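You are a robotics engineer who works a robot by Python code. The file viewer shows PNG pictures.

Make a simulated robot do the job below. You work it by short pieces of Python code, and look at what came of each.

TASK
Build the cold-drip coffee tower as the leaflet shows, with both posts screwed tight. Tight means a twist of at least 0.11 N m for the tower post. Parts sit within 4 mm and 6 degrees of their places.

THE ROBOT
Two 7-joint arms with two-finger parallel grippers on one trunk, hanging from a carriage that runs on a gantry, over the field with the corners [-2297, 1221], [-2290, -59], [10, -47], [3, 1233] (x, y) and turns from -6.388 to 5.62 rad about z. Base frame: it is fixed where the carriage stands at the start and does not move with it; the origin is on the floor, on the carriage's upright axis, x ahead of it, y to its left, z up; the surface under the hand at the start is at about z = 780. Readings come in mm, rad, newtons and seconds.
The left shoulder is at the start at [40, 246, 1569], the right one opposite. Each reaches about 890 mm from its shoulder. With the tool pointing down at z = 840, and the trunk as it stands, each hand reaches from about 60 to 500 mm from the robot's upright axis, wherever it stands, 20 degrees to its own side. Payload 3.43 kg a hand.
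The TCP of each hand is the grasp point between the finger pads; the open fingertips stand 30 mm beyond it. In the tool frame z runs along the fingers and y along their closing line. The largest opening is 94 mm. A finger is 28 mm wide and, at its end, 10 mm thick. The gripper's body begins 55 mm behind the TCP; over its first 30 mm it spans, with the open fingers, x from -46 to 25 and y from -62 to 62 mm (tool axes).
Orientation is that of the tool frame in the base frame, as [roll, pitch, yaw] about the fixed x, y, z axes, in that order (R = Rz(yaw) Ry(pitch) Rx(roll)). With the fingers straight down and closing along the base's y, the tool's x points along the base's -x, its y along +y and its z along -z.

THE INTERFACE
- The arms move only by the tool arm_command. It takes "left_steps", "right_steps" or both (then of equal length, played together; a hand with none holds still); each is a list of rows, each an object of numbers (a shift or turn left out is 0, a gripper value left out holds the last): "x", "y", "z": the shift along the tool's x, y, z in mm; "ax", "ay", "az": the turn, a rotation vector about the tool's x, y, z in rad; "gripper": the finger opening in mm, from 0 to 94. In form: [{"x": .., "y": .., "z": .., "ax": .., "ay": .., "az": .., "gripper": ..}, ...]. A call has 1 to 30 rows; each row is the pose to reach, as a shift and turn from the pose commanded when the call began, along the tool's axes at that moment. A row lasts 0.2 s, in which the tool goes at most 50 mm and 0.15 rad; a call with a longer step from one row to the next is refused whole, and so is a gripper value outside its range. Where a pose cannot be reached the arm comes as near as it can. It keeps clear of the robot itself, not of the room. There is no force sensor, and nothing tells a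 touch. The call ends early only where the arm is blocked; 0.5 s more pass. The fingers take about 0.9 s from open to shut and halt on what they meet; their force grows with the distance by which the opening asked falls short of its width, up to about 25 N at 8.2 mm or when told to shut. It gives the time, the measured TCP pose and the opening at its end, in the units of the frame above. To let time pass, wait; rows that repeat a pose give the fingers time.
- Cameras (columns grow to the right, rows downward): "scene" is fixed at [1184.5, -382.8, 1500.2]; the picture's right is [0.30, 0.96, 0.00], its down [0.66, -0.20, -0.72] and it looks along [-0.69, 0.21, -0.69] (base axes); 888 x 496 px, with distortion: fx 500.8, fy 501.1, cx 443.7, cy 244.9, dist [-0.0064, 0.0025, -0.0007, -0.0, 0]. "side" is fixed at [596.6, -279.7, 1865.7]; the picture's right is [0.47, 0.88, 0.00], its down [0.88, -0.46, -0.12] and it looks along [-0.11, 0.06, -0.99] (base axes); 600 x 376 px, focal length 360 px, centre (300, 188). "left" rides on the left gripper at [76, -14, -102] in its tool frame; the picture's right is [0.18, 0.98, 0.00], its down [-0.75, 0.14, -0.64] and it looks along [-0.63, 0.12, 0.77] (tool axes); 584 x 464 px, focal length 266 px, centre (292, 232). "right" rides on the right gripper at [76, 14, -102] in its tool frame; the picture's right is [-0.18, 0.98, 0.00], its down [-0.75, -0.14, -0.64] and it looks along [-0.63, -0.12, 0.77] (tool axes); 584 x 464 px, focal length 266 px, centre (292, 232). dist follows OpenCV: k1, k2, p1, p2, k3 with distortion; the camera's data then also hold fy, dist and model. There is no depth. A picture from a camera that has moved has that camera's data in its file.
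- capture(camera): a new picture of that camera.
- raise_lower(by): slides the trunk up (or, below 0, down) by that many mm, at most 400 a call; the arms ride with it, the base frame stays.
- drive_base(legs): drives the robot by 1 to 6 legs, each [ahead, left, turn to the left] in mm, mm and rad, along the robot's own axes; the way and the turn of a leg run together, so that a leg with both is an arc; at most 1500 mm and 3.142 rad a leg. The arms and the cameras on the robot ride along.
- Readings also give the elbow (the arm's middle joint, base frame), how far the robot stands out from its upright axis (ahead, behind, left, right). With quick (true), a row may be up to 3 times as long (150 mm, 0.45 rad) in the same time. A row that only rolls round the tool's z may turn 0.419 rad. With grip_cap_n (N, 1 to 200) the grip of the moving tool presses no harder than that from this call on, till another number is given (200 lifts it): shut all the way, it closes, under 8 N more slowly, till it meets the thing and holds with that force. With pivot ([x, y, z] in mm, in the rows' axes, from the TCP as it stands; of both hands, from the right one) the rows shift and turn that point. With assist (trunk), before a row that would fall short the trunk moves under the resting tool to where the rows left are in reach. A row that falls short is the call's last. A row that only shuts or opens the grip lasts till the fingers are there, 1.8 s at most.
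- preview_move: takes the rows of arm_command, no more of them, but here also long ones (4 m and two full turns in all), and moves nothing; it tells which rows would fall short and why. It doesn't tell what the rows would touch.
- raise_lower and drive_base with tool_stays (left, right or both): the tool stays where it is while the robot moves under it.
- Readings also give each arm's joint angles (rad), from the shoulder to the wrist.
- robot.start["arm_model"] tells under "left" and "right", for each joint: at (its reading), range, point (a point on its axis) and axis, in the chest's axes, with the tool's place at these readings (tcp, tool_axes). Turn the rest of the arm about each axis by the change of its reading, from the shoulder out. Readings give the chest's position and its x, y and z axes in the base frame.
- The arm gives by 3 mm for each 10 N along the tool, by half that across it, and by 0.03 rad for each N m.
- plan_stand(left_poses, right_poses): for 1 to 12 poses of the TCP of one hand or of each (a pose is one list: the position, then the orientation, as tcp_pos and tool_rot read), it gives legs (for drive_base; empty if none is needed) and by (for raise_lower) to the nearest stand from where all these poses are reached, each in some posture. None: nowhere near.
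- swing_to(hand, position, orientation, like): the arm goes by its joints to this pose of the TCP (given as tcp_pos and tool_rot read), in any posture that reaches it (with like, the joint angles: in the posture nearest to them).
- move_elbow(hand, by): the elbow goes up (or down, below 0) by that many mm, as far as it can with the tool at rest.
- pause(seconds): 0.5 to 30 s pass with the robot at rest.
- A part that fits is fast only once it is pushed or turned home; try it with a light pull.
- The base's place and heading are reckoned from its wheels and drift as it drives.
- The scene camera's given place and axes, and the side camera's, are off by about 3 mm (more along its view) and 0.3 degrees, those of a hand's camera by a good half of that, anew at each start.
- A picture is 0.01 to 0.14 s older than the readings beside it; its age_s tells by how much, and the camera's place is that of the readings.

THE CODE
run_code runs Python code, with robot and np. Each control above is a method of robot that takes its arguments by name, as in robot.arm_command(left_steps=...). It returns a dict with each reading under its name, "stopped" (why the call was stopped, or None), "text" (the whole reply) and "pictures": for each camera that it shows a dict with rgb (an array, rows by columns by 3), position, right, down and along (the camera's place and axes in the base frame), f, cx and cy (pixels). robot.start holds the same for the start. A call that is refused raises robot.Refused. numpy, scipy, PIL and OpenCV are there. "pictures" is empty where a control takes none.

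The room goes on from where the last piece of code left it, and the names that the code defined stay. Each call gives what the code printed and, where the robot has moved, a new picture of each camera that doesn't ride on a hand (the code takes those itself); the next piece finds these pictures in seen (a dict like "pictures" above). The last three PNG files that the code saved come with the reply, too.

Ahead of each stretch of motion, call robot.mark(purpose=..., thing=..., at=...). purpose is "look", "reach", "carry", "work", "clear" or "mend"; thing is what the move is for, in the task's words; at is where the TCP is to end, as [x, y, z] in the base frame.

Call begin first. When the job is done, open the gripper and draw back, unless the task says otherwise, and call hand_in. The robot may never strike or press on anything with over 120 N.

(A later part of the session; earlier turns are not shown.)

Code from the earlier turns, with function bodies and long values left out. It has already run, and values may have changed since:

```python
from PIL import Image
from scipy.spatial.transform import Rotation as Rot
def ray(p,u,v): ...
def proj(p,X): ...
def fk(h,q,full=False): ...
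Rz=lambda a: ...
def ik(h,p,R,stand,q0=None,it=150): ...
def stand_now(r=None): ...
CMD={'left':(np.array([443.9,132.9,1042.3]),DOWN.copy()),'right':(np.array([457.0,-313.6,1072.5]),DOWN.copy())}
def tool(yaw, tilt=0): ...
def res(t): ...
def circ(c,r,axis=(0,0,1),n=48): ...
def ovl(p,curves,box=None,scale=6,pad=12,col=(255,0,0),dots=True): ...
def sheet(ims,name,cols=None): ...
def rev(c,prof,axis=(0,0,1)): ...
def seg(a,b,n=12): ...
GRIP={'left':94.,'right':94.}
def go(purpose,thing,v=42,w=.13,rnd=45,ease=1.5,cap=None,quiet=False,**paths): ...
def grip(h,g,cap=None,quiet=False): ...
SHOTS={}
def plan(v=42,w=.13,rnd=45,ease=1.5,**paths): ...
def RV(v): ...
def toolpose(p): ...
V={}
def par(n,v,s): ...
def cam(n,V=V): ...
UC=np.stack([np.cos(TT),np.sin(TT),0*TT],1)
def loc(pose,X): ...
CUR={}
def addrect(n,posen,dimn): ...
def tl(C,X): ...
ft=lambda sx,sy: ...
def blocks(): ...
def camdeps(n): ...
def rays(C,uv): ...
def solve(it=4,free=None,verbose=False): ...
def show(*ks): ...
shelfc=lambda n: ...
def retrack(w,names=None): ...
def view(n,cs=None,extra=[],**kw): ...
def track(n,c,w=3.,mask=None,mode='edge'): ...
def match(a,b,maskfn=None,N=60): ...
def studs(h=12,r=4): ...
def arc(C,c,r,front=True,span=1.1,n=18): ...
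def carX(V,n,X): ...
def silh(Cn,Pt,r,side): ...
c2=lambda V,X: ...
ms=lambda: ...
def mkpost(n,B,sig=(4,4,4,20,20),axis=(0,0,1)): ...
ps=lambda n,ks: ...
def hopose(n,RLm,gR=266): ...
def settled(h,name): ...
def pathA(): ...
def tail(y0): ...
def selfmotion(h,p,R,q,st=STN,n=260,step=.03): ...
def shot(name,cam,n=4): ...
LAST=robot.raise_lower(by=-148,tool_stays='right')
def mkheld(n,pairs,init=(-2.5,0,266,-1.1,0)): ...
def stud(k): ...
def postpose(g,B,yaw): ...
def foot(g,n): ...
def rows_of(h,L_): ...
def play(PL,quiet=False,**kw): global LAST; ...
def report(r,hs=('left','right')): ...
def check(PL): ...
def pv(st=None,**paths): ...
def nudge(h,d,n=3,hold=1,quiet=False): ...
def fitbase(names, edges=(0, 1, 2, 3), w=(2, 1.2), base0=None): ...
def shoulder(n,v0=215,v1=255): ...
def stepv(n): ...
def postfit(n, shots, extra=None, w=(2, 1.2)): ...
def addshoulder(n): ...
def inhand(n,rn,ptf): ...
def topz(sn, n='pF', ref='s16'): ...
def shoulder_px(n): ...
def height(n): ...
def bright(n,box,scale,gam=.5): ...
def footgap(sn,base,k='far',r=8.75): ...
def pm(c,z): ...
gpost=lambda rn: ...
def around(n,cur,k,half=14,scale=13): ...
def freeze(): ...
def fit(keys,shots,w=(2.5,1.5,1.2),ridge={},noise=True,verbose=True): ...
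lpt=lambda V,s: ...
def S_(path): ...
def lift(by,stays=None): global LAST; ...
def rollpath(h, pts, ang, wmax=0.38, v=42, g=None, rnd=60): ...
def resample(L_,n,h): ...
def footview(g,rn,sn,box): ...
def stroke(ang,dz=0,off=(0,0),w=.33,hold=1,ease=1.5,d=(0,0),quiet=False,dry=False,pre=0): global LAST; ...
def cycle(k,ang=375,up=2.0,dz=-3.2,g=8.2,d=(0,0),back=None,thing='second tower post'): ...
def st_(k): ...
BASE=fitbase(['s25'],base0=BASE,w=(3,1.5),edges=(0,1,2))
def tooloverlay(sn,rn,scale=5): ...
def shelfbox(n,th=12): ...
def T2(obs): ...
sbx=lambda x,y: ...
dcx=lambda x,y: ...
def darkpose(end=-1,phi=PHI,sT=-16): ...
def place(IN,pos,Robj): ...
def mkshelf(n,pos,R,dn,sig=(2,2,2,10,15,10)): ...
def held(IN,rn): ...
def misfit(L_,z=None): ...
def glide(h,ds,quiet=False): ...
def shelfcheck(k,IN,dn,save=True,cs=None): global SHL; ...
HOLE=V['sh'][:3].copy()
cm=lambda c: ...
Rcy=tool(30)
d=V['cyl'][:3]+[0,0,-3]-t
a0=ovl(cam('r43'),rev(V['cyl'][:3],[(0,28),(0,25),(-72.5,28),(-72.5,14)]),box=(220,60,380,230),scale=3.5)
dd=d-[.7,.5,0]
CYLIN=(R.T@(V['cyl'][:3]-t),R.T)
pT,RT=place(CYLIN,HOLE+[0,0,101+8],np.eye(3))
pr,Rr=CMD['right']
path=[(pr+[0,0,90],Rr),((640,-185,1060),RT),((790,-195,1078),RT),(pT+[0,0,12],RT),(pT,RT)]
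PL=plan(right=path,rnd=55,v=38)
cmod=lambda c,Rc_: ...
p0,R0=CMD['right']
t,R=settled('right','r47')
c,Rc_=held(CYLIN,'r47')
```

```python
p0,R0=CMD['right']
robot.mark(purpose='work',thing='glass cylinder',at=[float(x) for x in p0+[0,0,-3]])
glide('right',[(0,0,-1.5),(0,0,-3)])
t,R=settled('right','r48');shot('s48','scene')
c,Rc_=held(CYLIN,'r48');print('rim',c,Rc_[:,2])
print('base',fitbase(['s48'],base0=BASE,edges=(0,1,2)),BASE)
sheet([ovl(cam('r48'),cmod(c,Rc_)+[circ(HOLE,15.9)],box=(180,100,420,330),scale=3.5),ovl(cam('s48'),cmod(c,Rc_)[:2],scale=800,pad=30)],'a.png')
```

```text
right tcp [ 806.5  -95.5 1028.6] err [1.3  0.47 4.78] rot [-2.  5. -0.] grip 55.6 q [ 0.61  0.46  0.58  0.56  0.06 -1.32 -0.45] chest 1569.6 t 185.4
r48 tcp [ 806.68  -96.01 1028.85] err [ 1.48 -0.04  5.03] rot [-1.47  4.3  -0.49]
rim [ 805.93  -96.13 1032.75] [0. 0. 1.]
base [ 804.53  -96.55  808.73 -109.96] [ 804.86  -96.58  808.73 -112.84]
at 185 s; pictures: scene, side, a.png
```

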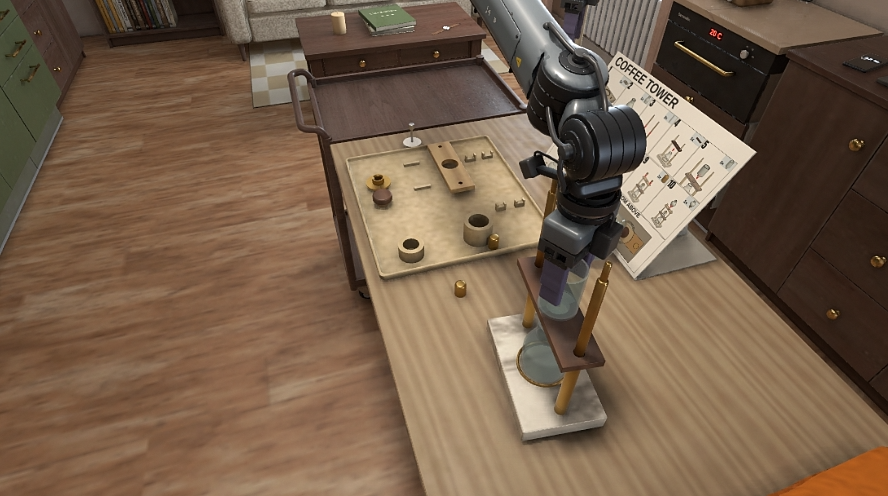

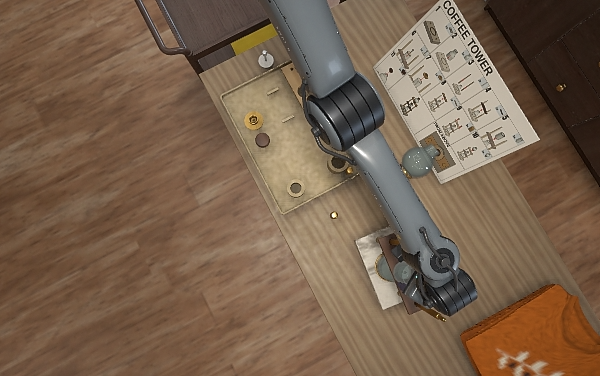

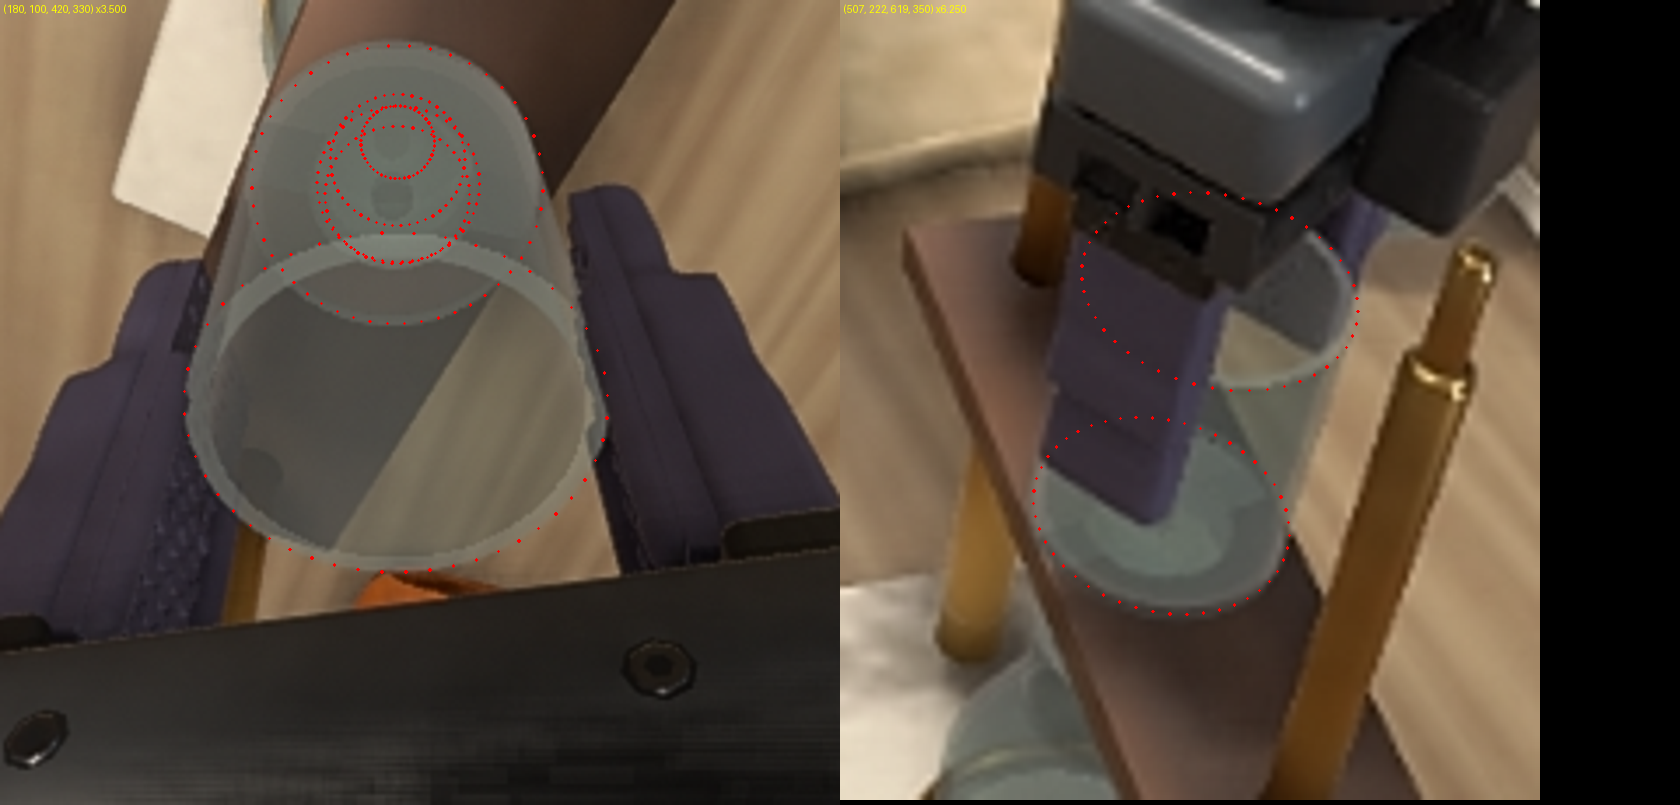

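```python
p0,R0=CMD['right']
robot.mark(purpose='clear',thing='glass cylinder',at=[805.,-96.,1090.])
pa=p0+[0,0,4]
play({'right':[(pa,R0,0.),(pa,R0,74.)]},True)
go('clear','glass cylinder',v=25,right=[(np.array([805.,-96.,1090.]),tool(30),74)])
t,R=settled('right','r49');shot('s49','scene');shot('d49','side')
print('base',fitbase(['s49'],base0=BASE,edges=(0,1,2)),BASE)
c=np.r_[HOLE[:2],1032.3]
sheet([ovl(cam('r49'),cmod(c,np.eye(3))[:2],box=(200,100,400,280),scale=4),ovl(cam('s49'),cmod(c,np.eye(3))[:2],scale=720,pad=20)],'a.png')
for yaw in (30,0,-30,60):
    print(yaw,res(pv(None,right=[((790,-170,1110),tool(30)),((650,-190,1080),tool(30)),((300,-160,980),tool((30+yaw)/2)),((74,-123,930),tool(yaw)),((74,-123,860),tool(yaw))])))
```

```text
right tcp [ 803.6  -96.9 1088. ] err [-1.4 -0.9 -2. ] rot [-6.  5. -2.] grip 74.2 q [ 0.53  0.41  0.6   0.89  0.07 -1.55 -0.46] chest 1569.4 t 187.6
r49 tcp [ 804.41  -96.04 1088.41] err [-0.59 -0.04 -1.59] rot [-6.35  4.48 -1.95]
base [ 804.31  -96.56  808.73 -109.62] [ 804.86  -96.58  808.73 -112.84]
30 ok
0 ok
-30 ok
60 ok
at 188 s; pictures: scene, side, a.png
```

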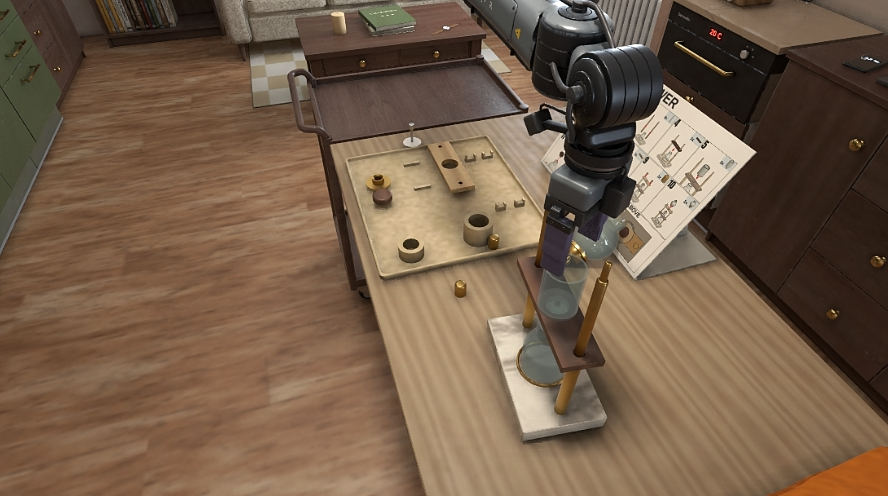

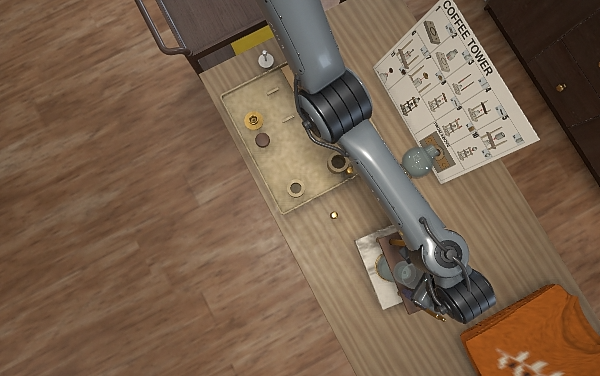

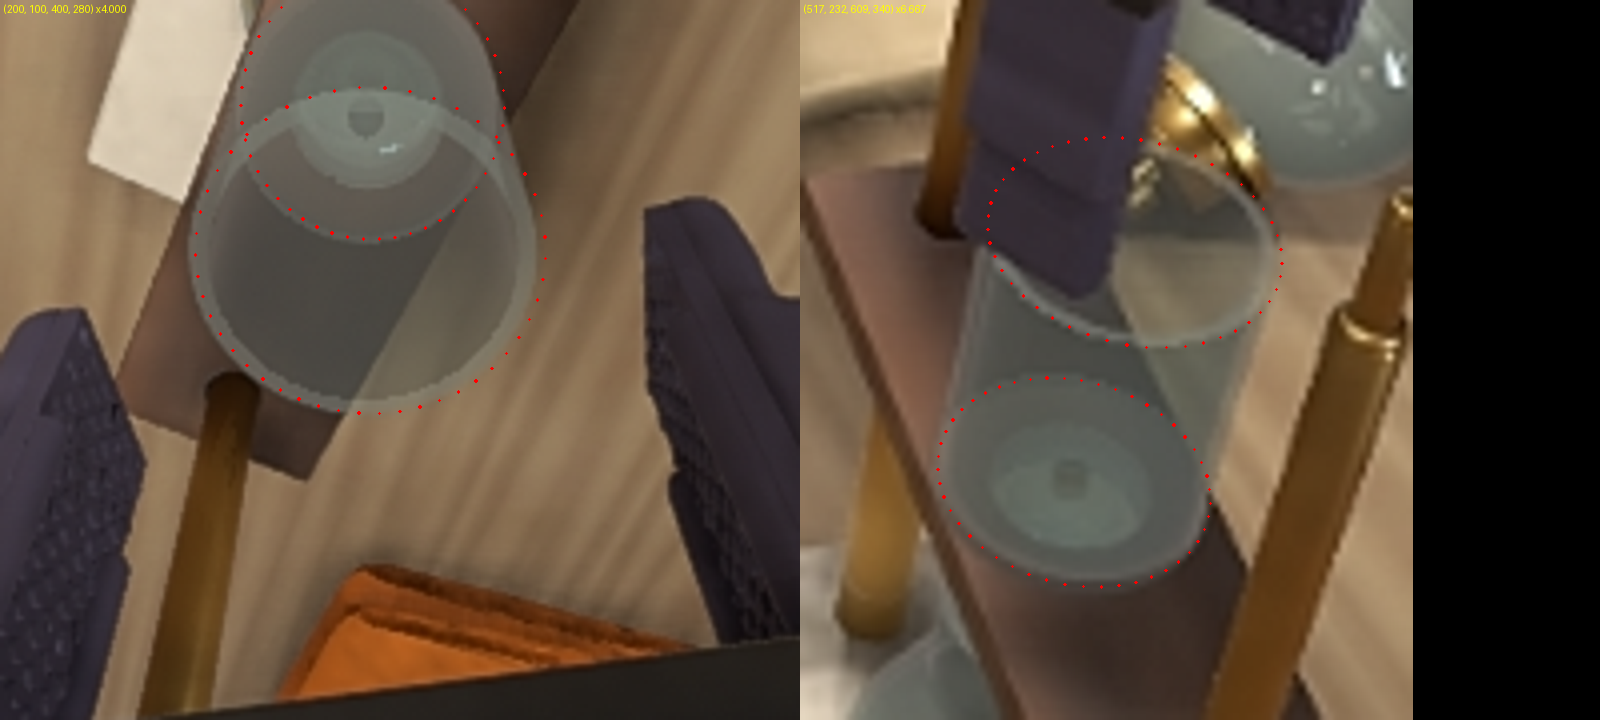

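```python
print(UC.shape,[k for k in CUR if k.startswith('cy')])
par('cy2',[804.5,-97,1032.3,28.1,25.0,74.5],[3,3,3,.1,.3,3])
CUR['cy2o']=(lambda V,C:V['cy2'][:3]+UC*V['cy2'][3],['cy2'])
CUR['cy2of']=(lambda V,C:arc(C,V['cy2'][:3],V['cy2'][3],False,1.4,24),['cy2'])
CUR['cy2in']=(lambda V,C:arc(C,V['cy2'][:3],V['cy2'][4],True,1.4,24),['cy2'])
CUR['cy2b']=(lambda V,C:arc(C,V['cy2'][:3]-[0,0,V['cy2'][5]],V['cy2'][3],True,1.3,24),['cy2'])
for s,k in((1,'l'),(-1,'r')):CUR['cy2'+k]=(lambda V,C,s=s:silh(C,seg(V['cy2'][:3]-[0,0,5],V['cy2'][:3]-[0,0,65]),V['cy2'][3],s),['cy2'])
SHL=lambda V,X:np.atleast_2d(X)
fit('cy2',{'r49':['cy2o','cy2l','cy2r'],'s49':['cy2b','cy2l','cy2r']},w=(2.5,1.5,1.))
sheet([view('r49',['cy2o','cy2l','cy2r','cy2in','cy2b'],box=(200,60,400,240),scale=4),view('s49',['cy2o','cy2b','cy2l','cy2r'],scale=720,pad=20)],'a.png')
fm=lambda c:rev(c,[(0,6),(-13,6),(-52,23.5),(-56,23.5)])
ims=[]
for n in SHOTS:
    C=cam(n);X=np.array([73.6,-122.8,815.]);z=(X-C['position'])@C['along'];uv=proj(C,X)[0]
    H,W=C['rgb'].shape[:2]
    if C['cam'] in CMD and z>0 and 10<uv[0]<W-10 and 10<uv[1]<270:print(n,round(z),uv.round())
```

```text
(36, 3) ['cylrim', 'cyls-1', 'cyls1', 'cylfar', 'cylin', 'cylbot']
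{'r49:cy2o': (29, 0.46)}
cy2 [ 805.29  -97.47 1033.98   28.14   25.     71.68] +- [0.33 0.25 0.62 0.07 0.3  0.91]
r27 491 [460. 208.]
r28 452 [470. 191.]
r29 450 [473. 192.]
r35 72 [355. 130.]
r36 73 [363. 131.]
at 188 s; pictures: a.png
```

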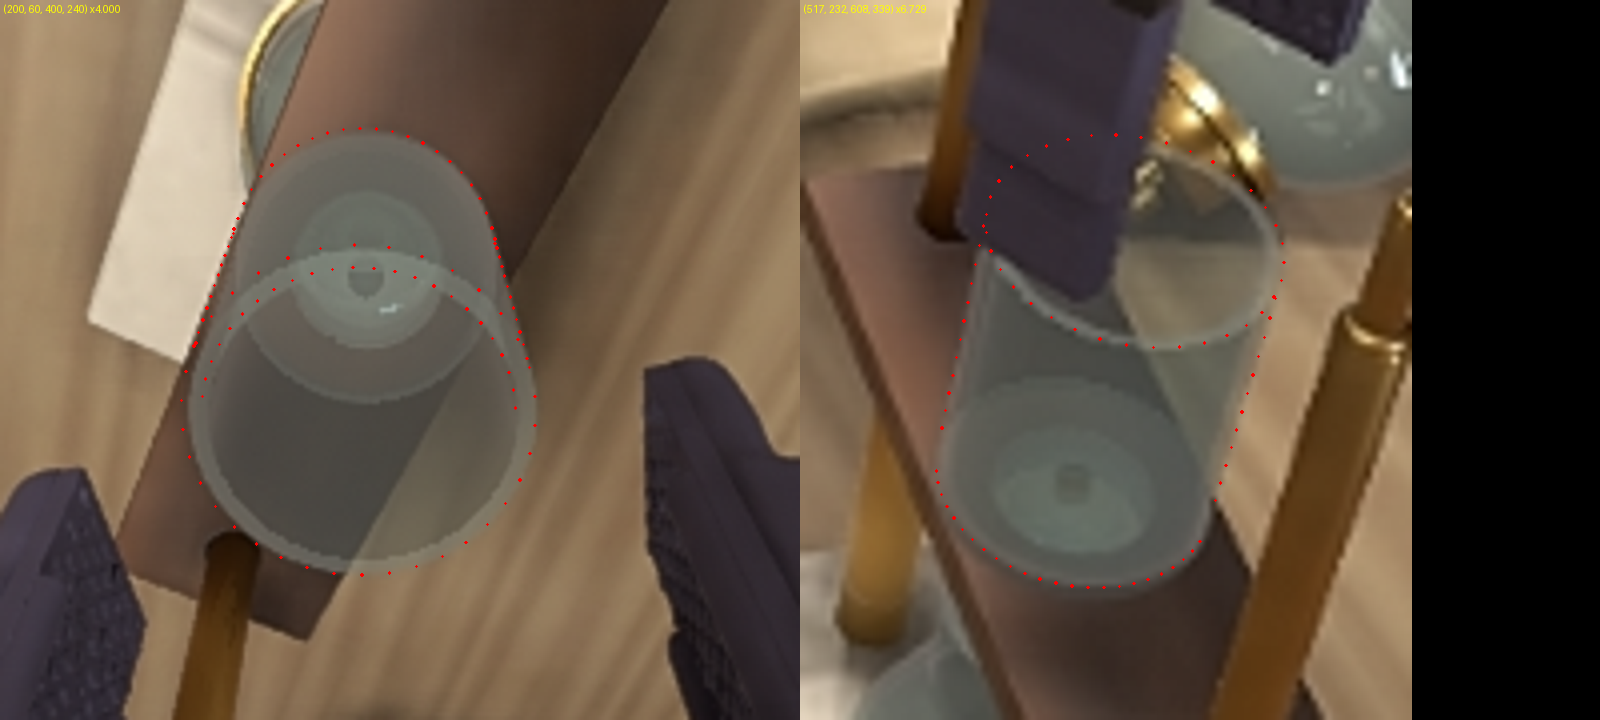

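```python
RIM=np.array([804.9,-97.2,1032.3])
A=np.array
go('reach','filter',v=48,rnd=60,right=[(A([785,-170,1112.]),tool(30),74),(A([650,-190,1085.]),tool(30),74),(A([200,-140,965.]),tool(30),30),(A([74,-123,925.]),tool(30),30),(A([74,-123,895.]),tool(30),30)])
t,R=settled('right','r50');shot('s50','scene');shot('d50','side')
c=A([73.6,-122.8,839.])
sheet([ovl(cam('r50'),fm(c),box=(200,60,400,300),scale=3.5),ovl(cam('s49'),fm(c),scale=840,pad=8),ovl(cam('d49'),fm(c),scale=500,pad=8)],'a.png')
Image.fromarray(SHOTS['r50']['rgb']).resize((1168,928),Image.BICUBIC).save('b.png')
```

```text
!! clock: 191.2
left_tcp_pos: [130.8, 259.0, 1059.2]
left_tool_rot: [-3.139, -0.001, -2.359]
left_gripper_width: 40.6
left_joint angles: [-0.248, 0.108, -0.447, 1.97, -0.065, -1.7, 0.454]
left_elbow: [-203.5, 125.7, 1234.5]
right_tcp_pos: [412.9, -163.6, 1022.9]
right_tool_rot: [-3.14, -0.002, -2.619]
right_gripper_width: 30.3
right_joint angles: [-0.394, -0.206, 0.4, 2.004, 1.358, -1.543, -1.477]
right_elbow: [108.1, -212.1, 1249.5]
right hand out of reach, approached as far as the arm can: row 11 (row 11: the arm would meet the robot's body; short by 36.0 mm and 0.0 rad)
right joints allow a turn about the tool's z of: [4.538, 0.0]
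trunk travel left (down, up): [-722.0, 59.0]
robot x, y, heading: [7.5, -40.6, 0.85]
stands out: [359.0, 135.0, 337.0, 440.0]
chest position: [6.9, -41.2, 1568.8]
chest axes: [[0.6585, 0.7526, -0.0001], [-0.7526, 0.6585, 0.0], [0.0001, 0.0001, 1.0]]
right tcp [ 412.9 -163.6 1022.9] err [338.9 -40.6 127.9] rot [-2.  1. -1.] grip 30.3 q [-0.39 -0.21  0.4   2.    1.36 -1.54 -1.48] chest 1568.8 t 191.2
Traceback (most recent call last):
  File "code105", line 3, in <module>
    go('reach','filter',v=48,rnd=60,right=[(A([785,-170,1112.]),tool(30),74),(A([650,-190,1085.]),tool(30),74),(A([200,-140,965.]),tool(30),30),(A([74,-123,925.]),tool(30),30),(A([74,-123,895.]),tool(30),30)])
    ~~^^^^^^^^^^^^^^^^^^^^^^^^^^^^^^^^^^^^^^^^^^^^^^^^^^^^^^^^^^^^^^^^^^^^^^^^^^^^^^^^^^^^^^^^^^^^^^^^^^^^^^^^^^^^^^^^^^^^^^^^^^^^^^^^^^^^^^^^^^^^^^^^^^^^^^^^^^^^^^^^^^^^^^^^^^^^^^^^^^^^^^^^^^^^^^^^^^^^^^^^^^^
  File "code12", line 59, in go
    return play(PL,quiet,**({'grip_cap_n':cap} if cap else {}))
  File "code44", line 20, in play
    print('!!',r['text']);report(r,PL);raise RuntimeError('stopped')
                                       ^^^^^^^^^^^^^^^^^^^^^^^^^^^^^
RuntimeError: stopped
at 191 s; pictures: scene, side
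```

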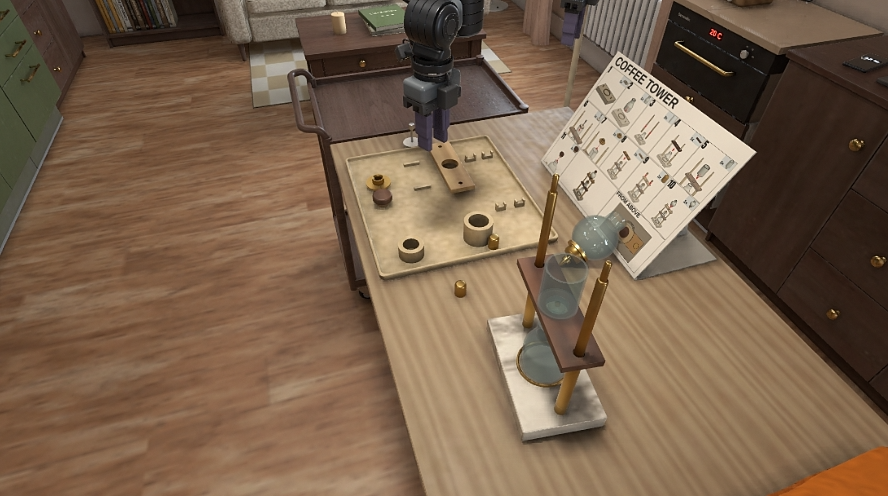

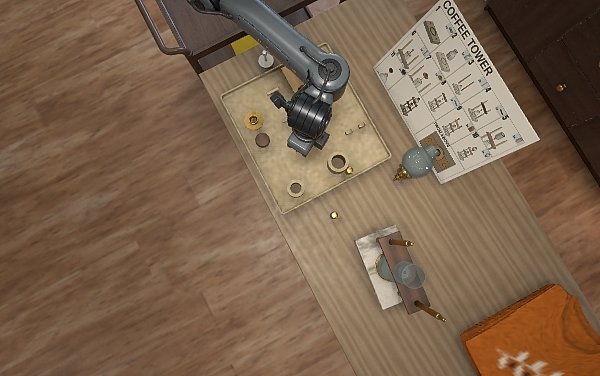

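```python
t,R=settled('right','r50');shot('s50','scene');shot('d50','side')
CMD['right']=(t.copy(),tool(30));GRIP['right']=30.
def pvd(path,h='right',**kw):
    PL=plan(**kw,**{h:path});n,tx=check(PL);return n,tx
for yaw in (30,0,-30,-60,-90,60,90):
  for mid in ((200,-140,965),(260,-260,960),(250,-120,930)):
    n,tx=pvd([(A(mid,float),tool((30+yaw)/2),30),(A([74,-123,925.]),tool(yaw),30),(A([74,-123,860.]),tool(yaw),30)],v=48,rnd=60)
    print(yaw,mid,n,res(tx))
print(tx)
```

```text
r50 tcp [ 413.15 -162.71 1023.4 ] err [339.15 -39.71 128.4 ] rot [-3.09  1.7  -1.66]
30 (200, -140, 965) 11 r row 1, 2, 3, 4, 5, 6, 7, 8, 9, 10, 11 t the robot's body 14.0/0.0
30 (260, -260, 960) 12 r row 1, 2, 3, 4, 5, 6, 7, 8, 9, 10, 11, 12 t the robot's body 14.0/0.0
30 (250, -120, 930) 11 r row 1, 2, 3, 4, 5, 6, 7, 8, 9, 10, 11 t the robot's body 14.0/0.0
0 (200, -140, 965) 11 r row 1, 2, 3, 4, 5, 6, 7, 8, 9, 10, 11 t the robot's body 14.0/0.017
0 (260, -260, 960) 12 r row 1, 2, 3, 4, 5, 6, 7, 8, 9, 10, 11, 12 t the robot's body 14.0/0.017
0 (250, -120, 930) 11 r row 1, 2, 3, 4, 5, 6, 7, 8, 9, 10, 11 t the robot's body 14.0/0.017
-30 (200, -140, 965) 11 r row 1, 2, 3, 4, 5, 6, 7, 8, 9, 10, 11 t the robot's body 15.0/0.035
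-30 (260, -260, 960) 12 r row 1, 2, 3, 4, 5, 6, 7, 8, 9, 10, 11, 12 t the robot's body 14.0/0.035
-30 (250, -120, 930) 11 r row 1, 2, 3, 4, 5, 6, 7, 8, 9, 10, 11 t the robot's body 15.0/0.035
-60 (200, -140, 965) 15 r row 1, 2, 3, 4, 5, 6, 7, 8, 9, 10, 11, 12, 13, 14, 15 t the robot's body 11.0/0.035
-60 (260, -260, 960) 15 r row 1, 2, 3, 4, 5, 6, 7, 8, 9, 10, 11, 12, 13, 14, 15 t the robot's body 10.0/0.035
-60 (250, -120, 930) 15 r row 1, 2, 3, 4, 5, 6, 7, 8, 9, 10, 11, 12, 13, 14, 15 t the robot's body 10.0/0.035
-90 (200, -140, 965) 19 r row 1, 2, 3, 4, 5, 6, 7, 8, 9, 10, 11, 12, 13, 14, 15, 16, 17, 18, 19 t the robot's body 9.0/0.035
-90 (260, -260, 960) 19 r row 1, 2, 3, 4, 5, 6, 7, 8, 9, 10, 11, 12, 13, 14, 15, 16, 17, 18, 19 t the robot's body 7.0/0.035
-90 (250, -120, 930) 19 r row 1, 2, 3, 4, 5, 6, 7, 8, 9, 10, 11, 12, 13, 14, 15, 16, 17, 18, 19 t the robot's body 7.0/0.035
60 (200, -140, 965) 11 r row 1, 2, 3, 4, 5, 6, 7, 8, 9, 10, 11 t the robot's body 14.0/0.017
60 (260, -260, 960) 12 r row 1, 2, 3, 4, 5, 6, 7, 8, 9, 10, 11, 12 t the robot's body 14.0/0.017
60 (250, -120, 930) 11 r row 1, 2, 3, 4, 5, 6, 7, 8, 9, 10, 11 t the robot's body 14.0/0.017
90 (200, -140, 965) 11 r row 1, 2, 3, 4, 5, 6, 7, 8, 9, 10, 11 t the robot's body 15.0/0.035
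90 (260, -260, 960) 12 r row 1, 2, 3, 4, 5, 6, 7, 8, 9, 10, 11, 12 t the robot's body 14.0/0.035
90 (250, -120, 930) 11 r row 1, 2, 3, 4, 5, 6, 7, 8, 9, 10, 11 t the robot's body 15.0/0.035
right hand would fall short: row 1, 2, 3, 4, 5, 6, 7, 8, 9, 10, 11 (row 1: the arm would meet the robot's body; short by 15.0 mm and 0.035 rad; another posture of the arm reaches the last pose; with assist the robot looks for a place from which the rows are in reach)
at 191 s; pictures: scene, side
```

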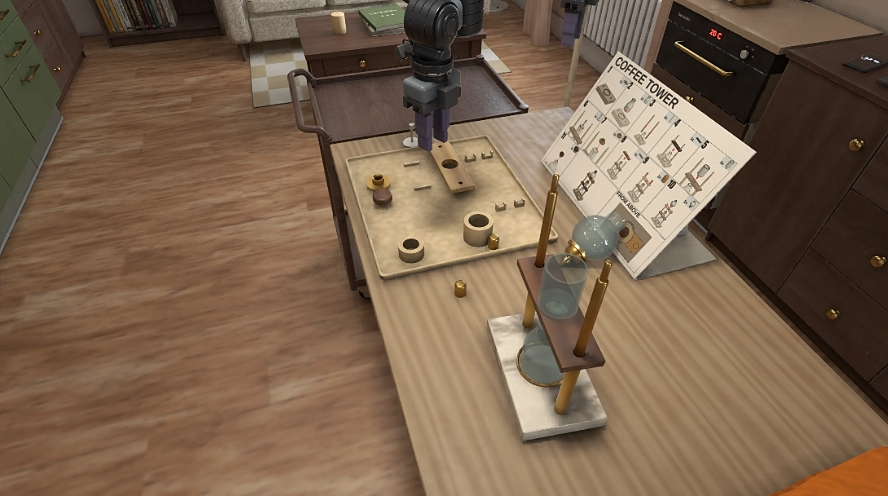

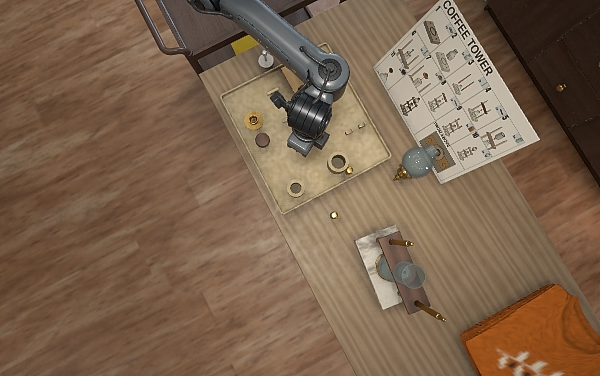

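```python
st=stand_now();qn=A(LAST['right_joint angles'])
def chest(p,st=None):
    st=st or stand_now();return Rz(-st[3])@(A(p,float)-st[:3])
def fkw(h,q,st=None):
    st=st or stand_now();p,R,pts,ax=fk(h,q,True);Q=Rz(st[3]);return Q@p+st[:3],Q@R,pts
print('now elbow',fk('right',qn,True)[2][3])
sm=selfmotion('right',t,tool(30),qn,st=st,n=120)
for z,q in sm[::10]:print(round(z),q,fk('right',q,True)[2][3])
print()
for yaw in(30,-30):
    q,e1,e2,pts=ik('right',(74,-123,905),tool(yaw),st,q0=[-.8,.3,.3,1.7,0,-.9,0]);print(yaw,q,e1,e2,fk('right',q,True)[2][3])
    sm=selfmotion('right',(74,-123,905),tool(yaw),q,st=st,n=210)
    for z,q in sm[::10]:print('  ',round(z),q,fk('right',q,True)[2][3])
```

```text
now elbow [ -61.69 -188.76 -319.56]
1249 [-0.39 -0.22  0.41  2.    1.36 -1.54 -1.48] [ -59.73 -185.86 -319.64]
1245 [-0.37 -0.15  0.36  1.97  1.59 -1.57 -1.65] [ -55.81 -207.34 -324.14]
1244 [-0.39 -0.03  0.26  1.94  1.81 -1.64 -1.73] [ -60.46 -244.45 -325.06]
1250 [-0.42  0.13  0.11  1.91  1.98 -1.75 -1.7 ] [ -69.09 -294.33 -318.65]
1262 [-0.44  0.3  -0.05  1.89  2.11 -1.86 -1.63] [ -70.05 -345.3  -306.31]
1279 [-0.43  0.47 -0.21  1.87  2.22 -1.97 -1.53] [ -60.63 -392.74 -290.1 ]
1297 [-0.39  0.62 -0.39  1.85  2.33 -2.07 -1.43] [ -41.88 -433.39 -272.05]
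1315 [-0.32  0.75 -0.59  1.84  2.43 -2.16 -1.33] [ -16.79 -465.03 -254.25]
1330 [-0.21  0.86 -0.8   1.82  2.51 -2.23 -1.23] [  10.9  -487.28 -238.31]
1344 [-0.08  0.93 -1.03  1.81  2.59 -2.29 -1.15] [  38.43 -501.55 -224.83]
1355 [ 0.07  0.97 -1.26  1.8   2.66 -2.33 -1.07] [  64.76 -509.85 -213.61]
1365 [ 0.23  1.   -1.49  1.8   2.72 -2.37 -0.99] [  90.1  -513.75 -204.11]

30 [-1.02 -0.15 -0.35  1.73  0.49 -0.68  0.07] 0.0027217855444105284 2.3299079065779657e-06 [-228.88 -186.07 -199.61]
   1369 [-1.02 -0.15 -0.35  1.73  0.49 -0.68  0.07] [-228.88 -186.07 -199.61]
   1352 [-0.96  0.01 -0.5   1.72  0.55 -0.74  0.25] [-222.04 -235.98 -216.77]
   1335 [-0.88  0.16 -0.65  1.72  0.59 -0.8   0.43] [-204.68 -281.85 -233.7 ]
   1319 [-0.79  0.29 -0.81  1.72  0.61 -0.87  0.61] [-178.9  -321.51 -249.34]
   1306 [-0.67  0.4  -0.98  1.72  0.61 -0.93  0.8 ] [-147.29 -353.75 -262.89]
   1295 [-0.55  0.48 -1.14  1.72  0.59 -0.98  0.99] [-112.41 -378.39 -273.96]
   1286 [-0.42  0.54 -1.31  1.72  0.55 -1.03  1.18] [ -76.29 -395.94 -282.51]
   1280 [-0.28  0.58 -1.47  1.73  0.48 -1.07  1.38] [ -40.28 -407.22 -288.76]
   1276 [-0.15  0.6  -1.62  1.73  0.39 -1.1   1.58] [  -5.14 -413.   -293.08]
   1273 [-0.02  0.61 -1.75  1.74  0.29 -1.13  1.79] [  28.74 -413.85 -295.84]
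   1271 [ 0.1   0.59 -1.88  1.74  0.17 -1.14  2.  ] [  61.19 -410.07 -297.41]
   1271 [ 0.22  0.56 -1.99  1.75  0.04 -1.15  2.21] [  92.21 -401.72 -298.06]
   1271 [ 0.32  0.51 -2.1   1.75 -0.09 -1.15  2.43] [ 121.87 -388.66 -297.92]
   1272 [ 0.41  0.45 -2.2   1.74 -0.22 -1.14  2.66] [ 150.19 -370.56 -296.89]
   1274 [ 0.5   0.37 -2.3   1.74 -0.34 -1.12  2.88] [ 177.04 -346.91 -294.67]
   1278 [ 0.58  0.27 -2.4   1.73 -0.45 -1.09  3.11] [ 201.87 -317.17 -290.71]
   1284 [ 0.65  0.16 -2.51  1.72 -0.53 -1.04  3.34] [ 223.48 -281.06 -284.38]
   1294 [ 0.71  0.02 -2.63  1.72 -0.59 -0.99  3.56] [ 239.96 -238.9  -275.16]
   1306 [ 0.76 -0.13 -2.75  1.72 -0.61 -0.93  3.77] [ 249.   -192.06 -262.94]
   1321 [ 0.79 -0.29 -2.88  1.72 -0.61 -0.86  3.97] [ 248.6  -142.87 -248.11]
   1337 [ 0.81 -0.45 -3.02  1.72 -0.59 -0.8   4.16] [ 237.67  -94.36 -231.56]
-30 [-1.06 -0.31 -0.21  1.73  0.42 -0.63  0.95] 0.04577928190536395 4.1949827212008874e-05 [-224.5  -136.86 -183.96]
   1385 [-1.06 -0.31 -0.21  1.73  0.42 -0.63  0.95] [-224.49 -136.85 -183.97]
   1369 [-1.02 -0.14 -0.35  1.73  0.49 -0.69  1.12] [-228.83 -187.99 -200.25]
   1351 [-0.96  0.02 -0.5   1.72  0.55 -0.74  1.3 ] [-221.56 -237.8  -217.42]
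   1334 [-0.88  0.17 -0.66  1.72  0.59 -0.81  1.48] [-203.84 -283.47 -234.32]
   1319 [-0.78  0.29 -0.82  1.72  0.61 -0.87  1.67] [-177.79 -322.86 -249.89]
   1305 [-0.67  0.4  -0.98  1.72  0.61 -0.93  1.85] [-146.01 -354.82 -263.36]
   1294 [-0.54  0.49 -1.15  1.72  0.59 -0.98  2.04] [-111.05 -379.18 -274.33]
   1286 [-0.41  0.55 -1.31  1.72  0.55 -1.03  2.24] [ -74.92 -396.47 -282.78]
   1280 [-0.28  0.59 -1.47  1.73  0.48 -1.07  2.43] [ -38.93 -407.53 -288.96]
   1276 [-0.14  0.6  -1.62  1.73  0.39 -1.11  2.63] [  -3.83 -413.12 -293.21]
   1273 [-0.01  0.61 -1.76  1.74  0.29 -1.13  2.84] [  29.99 -413.79 -295.92]
   1271 [ 0.11  0.59 -1.89  1.74  0.17 -1.14  3.05] [  62.39 -409.83 -297.45]
   1271 [ 0.22  0.56 -2.    1.75  0.04 -1.15  3.27] [  93.36 -401.31 -298.07]
   1271 [ 0.32  0.51 -2.1   1.75 -0.09 -1.15  3.49] [ 122.96 -388.07 -297.9 ]
   1272 [ 0.42  0.45 -2.2   1.74 -0.22 -1.14  3.71] [ 151.23 -369.77 -296.83]
   1274 [ 0.5   0.37 -2.3   1.74 -0.35 -1.12  3.94] [ 178.02 -345.9  -294.56]
   1278 [ 0.58  0.27 -2.41  1.73 -0.45 -1.08  4.17] [ 202.76 -315.93 -290.52]
   1285 [ 0.65  0.15 -2.51  1.72 -0.53 -1.04  4.39] [ 224.21 -279.57 -284.09]
   1294 [ 0.71  0.02 -2.63  1.72 -0.59 -0.99  4.61] [ 240.45 -237.2  -274.76]
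   1306 [ 0.76 -0.13 -2.76  1.72 -0.61 -0.92  4.82] [ 249.17 -190.22 -262.42]
   1321 [ 0.79 -0.29 -2.89  1.72 -0.61 -0.86  5.03] [ 248.38 -141.01 -247.51]
at 191 s; pictures: none, as the robot has not moved
```

```python
HOV=A([74,-123,905.])
qF=ik('right',HOV,tool(30),st,q0=[-0.85,0.2,-0.68,1.72,0.5,-0.8,0.45])[0];print(qF,fk('right',qF,True)[2][3])
for u in np.linspace(0,1,9):
    p,R,pts=fkw('right',qn+(qF-qn)*u);print(p.round(),R[:,2].round(2),pts[3].round())
```

```text
[-0.87  0.18 -0.68  1.72  0.6  -0.81  0.46] [-201.14 -288.5  -236.26]
[ 413. -164. 1024.] [-0. -0. -1.] [ -62. -189. -320.]
[ 405. -159. 1007.] [ 0.01 -0.1  -0.99] [ -80. -201. -315.]
[ 392. -150.  990.] [ 0.04 -0.17 -0.98] [ -98. -213. -309.]
[ 370. -139.  971.] [ 0.09 -0.21 -0.97] [-117. -226. -301.]
[ 337. -127.  951.] [ 0.13 -0.22 -0.97] [-135. -238. -292.]
[ 291. -116.  932.] [ 0.15 -0.19 -0.97] [-153. -250. -280.]
[ 232. -110.  915.] [ 0.14 -0.13 -0.98] [-170. -263. -267.]
[ 159. -111.  905.] [ 0.09 -0.07 -0.99] [-186. -276. -253.]
[  74. -123.  905.] [ 0. -0. -1.] [-201. -288. -236.]
at 191 s; pictures: none, as the robot has not moved
```

```python
def swing(h,p,R,like,purpose,thing):
    global LAST
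    robot.mark(purpose=purpose,thing=thing,at=[float(x) for x in p])
    e=Rot.from_matrix(R).as_euler('xyz')
    LAST=robot.swing_to(hand=h,position=[float(x) for x in p],orientation=[float(x) for x in e],like=[float(x) for x in like])
    CMD[h]=(A(p,float).copy(),R.copy());print(LAST['stopped'],LAST['text'][-200:] if LAST['stopped'] else '');report(LAST)
swing('right',HOV,tool(30),qF,'reach','filter')
t,R=settled('right','r51');shot('s51','scene');shot('d51','side')
c=A([73.6,-122.8,839.])
fm=lambda c:rev(c,[(0,6),(-13,6),(-52,23.5),(-56,23.5)])
sheet([ovl(cam('r51'),fm(c),box=(220,60,380,260),scale=4.2),ovl(cam('s49'),fm(c),scale=840,pad=8),ovl(cam('d49'),fm(c),scale=500,pad=8)],'a.png')
Image.fromarray(SHOTS['r51']['rgb']).resize((1168,928),Image.BICUBIC).save('b.png')
```

```text
None 
left tcp [ 130.9  259.2 1059.1] err [ 0.9 -0.8 -0.9] rot [-3. -1. -3.] grip 40.6 q [-0.25  0.11 -0.45  1.97 -0.07 -1.7   0.45] chest 1569.1 t 194.1
right tcp [  74.3 -124.3  904.3] err [ 0.3 -1.3 -0.7] rot [-4.  2.  1.] grip 30.3 q [-0.88  0.17 -0.66  1.72  0.59 -0.81  0.44] chest 1569.1 t 194.1
r51 tcp [  74.96 -123.54  904.29] err [ 0.96 -0.54 -0.71] rot [-3.97  1.67  1.43]
at 194 s; pictures: scene, side, b.png
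```

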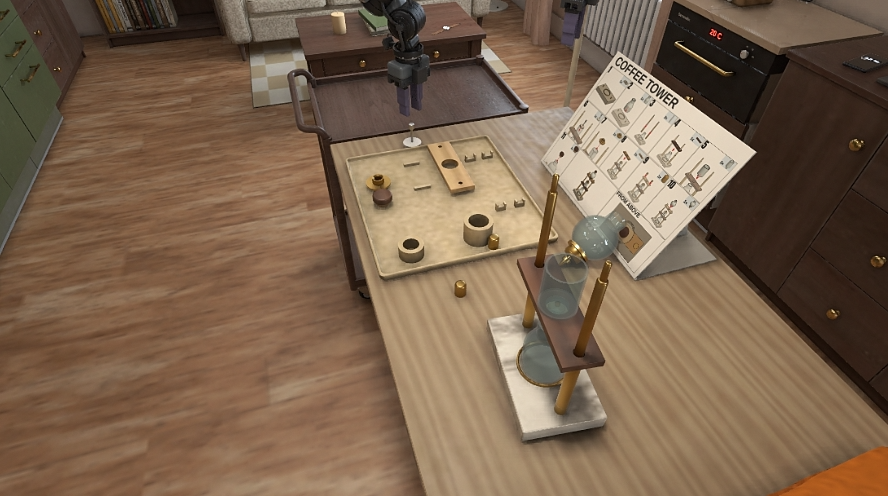

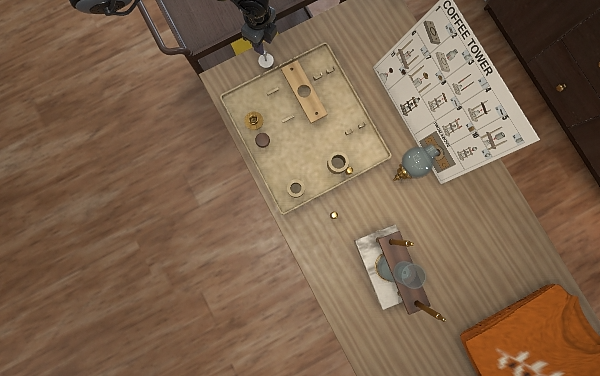

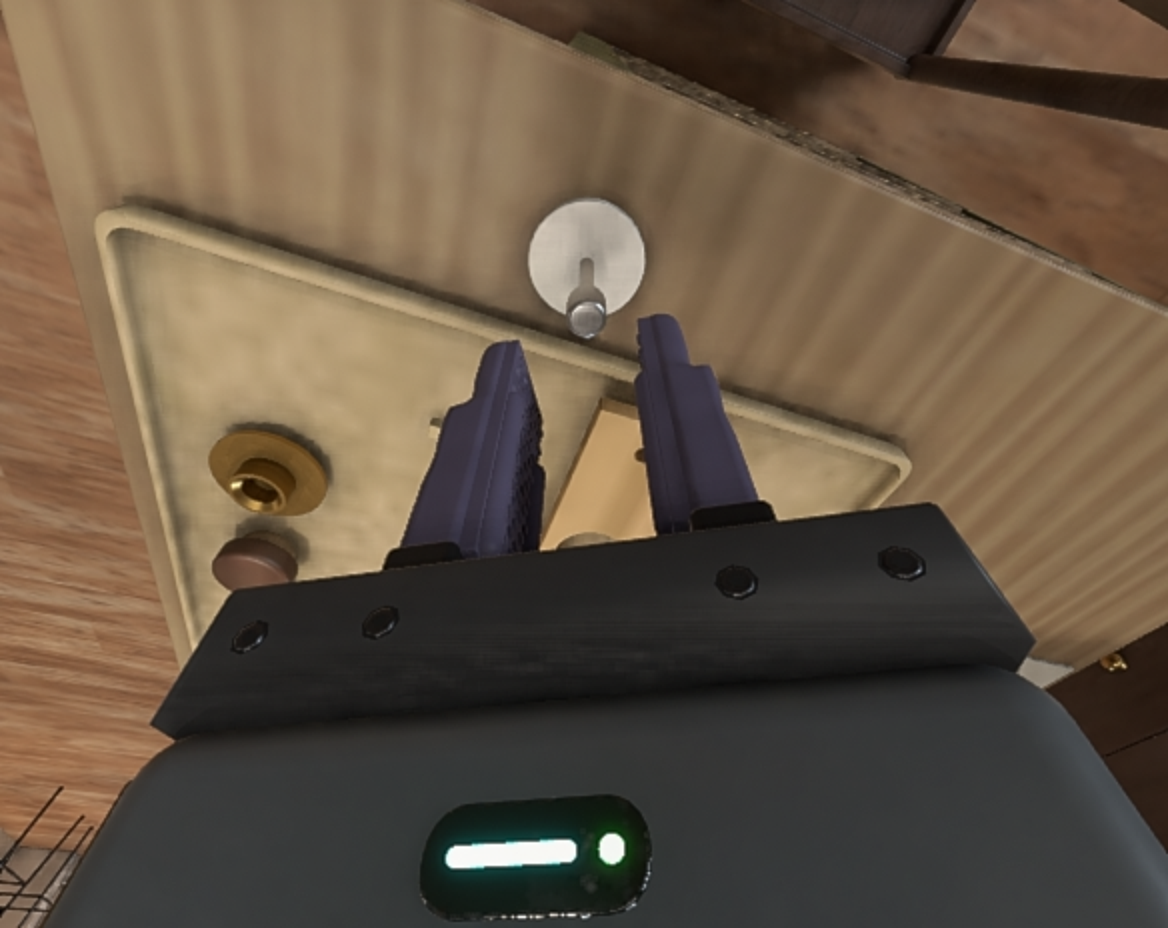

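```python
c=A([73.6,-122.8,839.])
sheet([ovl(cam('r51'),fm(c),box=(250,90,350,200),scale=7),ovl(cam('s51'),fm(c),box=(397,115,427,152),scale=20),ovl(cam('d51'),fm(c),box=(252,44,280,74),scale=20)],'a.png')
sheet([bright('r51',(250,90,380,220),6.5,.8),bright('s51',(392,80,432,152),12,.7)],'b.png')
```

```text
at 194 s; pictures: b.png
```

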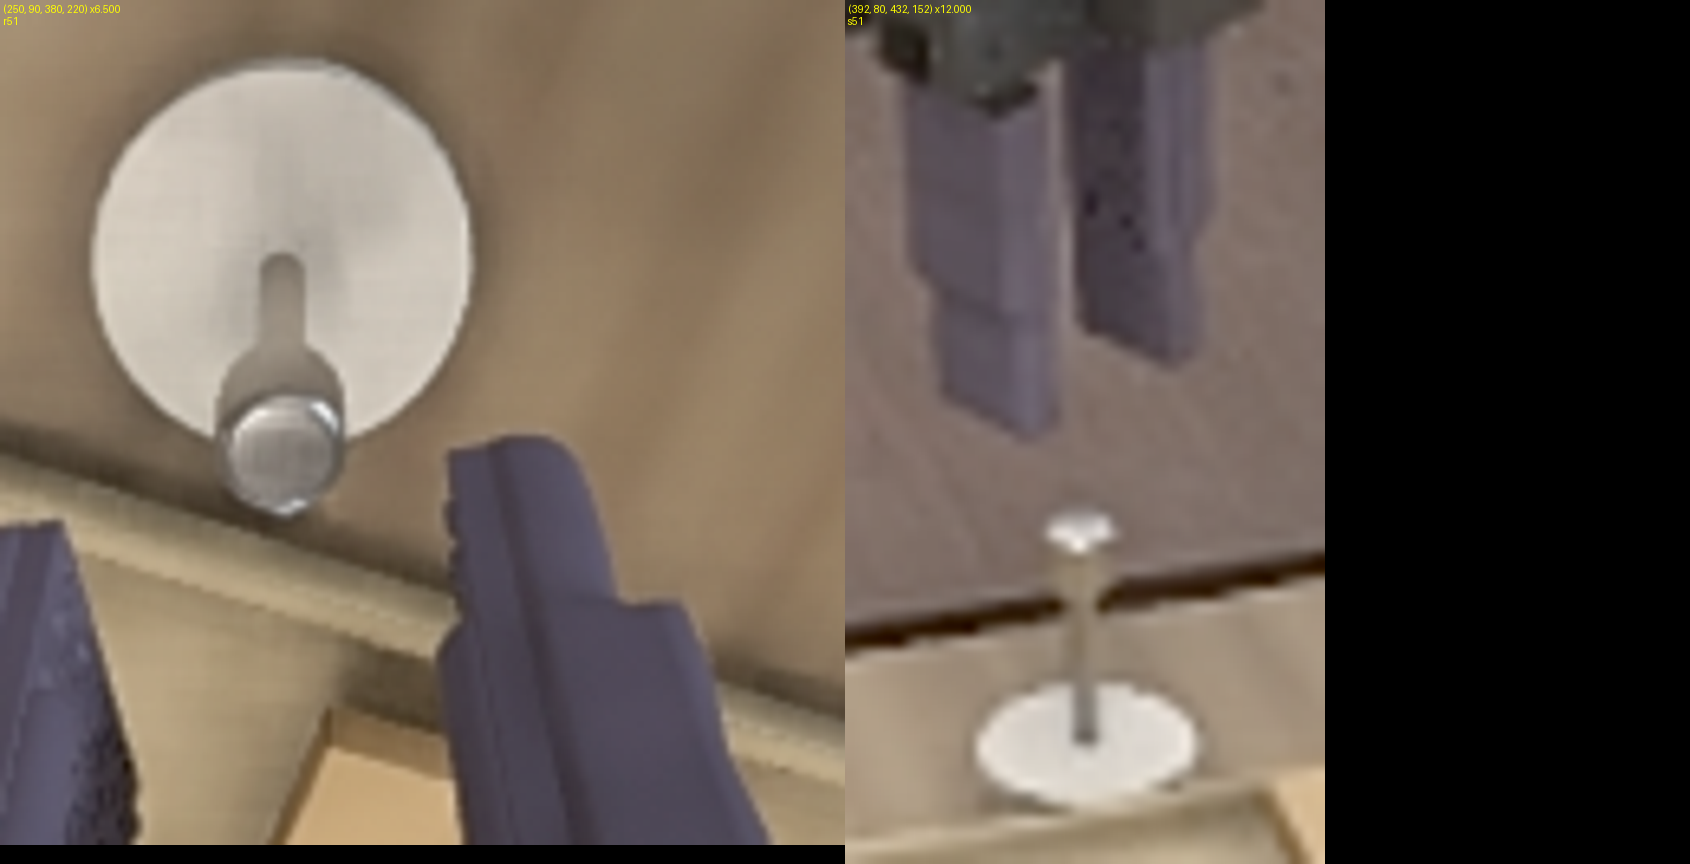

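```python
C=cam('r51');t,R=C['tcp']
def ontool(C,u,v,x):
    t,R=C['tcp'];o,d=ray(C,u,v);o=R.T@(o-t);d=R.T@d;return o+d*(x-o[0])/d[0]
for name,(a,b) in dict(tip_in=(448,452),tip_mid=(530,435),tip_out=(575,462),o1=(600,530),step_in=(618,600),step_out=(680,603),o2=(712,660),o3=(728,760),o4=(772,840),pad1=(460,615),pad2=(438,655),pad3=(463,840)).items():
    print(name,ontool(C,250+a/6.5,90+b/6.5,14))
print('stem foot',T2([('r51',250+283/6.5,90+275/6.5),('s51',392+240/12,80+741/12)]))
print('knob top',T2([('r51',250+283/6.5,90+455/6.5),('s51',392+235/12,80+530/12)]))
par('fi',[73.6,-122.8,786.5,23.5],[4,4,3,2]);par('fk',[52.,7.,14.],[5,2,5])
CUR['fid']=(lambda V,C:V['fi'][:3]+UC*V['fi'][3],['fi'])
CUR['fidf']=(lambda V,C:arc(C,V['fi'][:3],V['fi'][3],False,2.0,24),['fi'])
CUR['fis']=(lambda V,C:np.vstack([arc(C,V['fi'][:3],V['fi'][3],False,2.4,30)[k] for k in (slice(0,11),slice(19,30))]),['fi'])
CUR['fikt']=(lambda V,C:V['fi'][:3]+[0,0,V['fk'][0]]+UC*V['fk'][1],['fi','fk'])
CUR['fikb']=(lambda V,C:arc(C,V['fi'][:3]+[0,0,V['fk'][0]-V['fk'][2]],V['fk'][1],True,1.5,20),['fi','fk'])
fit('fi',{'r51':['fid'],'s51':['fid'],'d51':['fid']},w=(3,2,1.2))
sheet([view('r51',['fid','fikt','fikb'],box=(250,90,350,200),scale=7),view('s51',['fid','fikt','fikb'],box=(397,115,427,152),scale=20),view('d51',['fid','fikt'],box=(252,44,280,74),scale=20)],'c.png')
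```

```text
tip_in [14.   16.53 28.85]
tip_mid [14.   23.2  29.33]
tip_out [14.   26.01 23.25]
o1 [14.   26.33 11.87]
step_in [14.   26.13  1.78]
step_out [14.   30.    0.11]
o2 [14.   30.7  -7.37]
o3 [ 14.    29.58 -18.23]
o4 [ 14.    30.42 -26.21]
pad1 [14.   15.45  3.19]
pad2 [14.   13.58 -1.54]
pad3 [ 14.    13.6  -22.14]
stem foot (array([  74.55, -123.66,  787.59]), [array([-0.1, -0.1]), array([ 0., -0.])])
knob top (array([  74.86, -123.09,  839.39]), [array([0.3, 0.2]), array([-0.1,  0. ])])
{}
fi [  74.35 -123.55  786.99   23.82] +- [0.35 0.3  0.45 0.11]
at 194 s; pictures: none, as the robot has not moved
```

```python
fit(['fi','fk'],{'r51':['fid','fikt','fikb'],'s51':['fid'],'d51':['fid']},w=(2,1.5,1.))
def fing(t,R,g):
    o=[]
    for s in(-1,1):
        for z,y0,y1 in((29.3,0,10.5),(1,0,11),(0,11,15.4)):
            P=A([[-14,y0,z],[14,y0,z],[14,y1,z],[-14,y1,z],[-14,y0,z]],float);P[:,1]=s*(P[:,1]+g/2)
            o.append(np.vstack([seg(P[i],P[i+1],6) for i in range(4)])@R.T+t)
    return o
t,R=cam('r51')['tcp']
sheet([view('r51',['fid','fikt','fikb'],extra=fing(t,R,30.3),box=(220,90,380,240),scale=5.5),view('s51',['fid','fikt','fikb'],extra=fing(t,R,30.3),box=(392,85,432,152),scale=12.5)],'c.png')
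```

```text
{}
fi [  74.37 -123.56  787.03   23.84] +- [0.35 0.29 0.45 0.11]
fk [52.96  6.61 13.24] +- [0.5  0.09 0.63]
at 194 s; pictures: c.png
```

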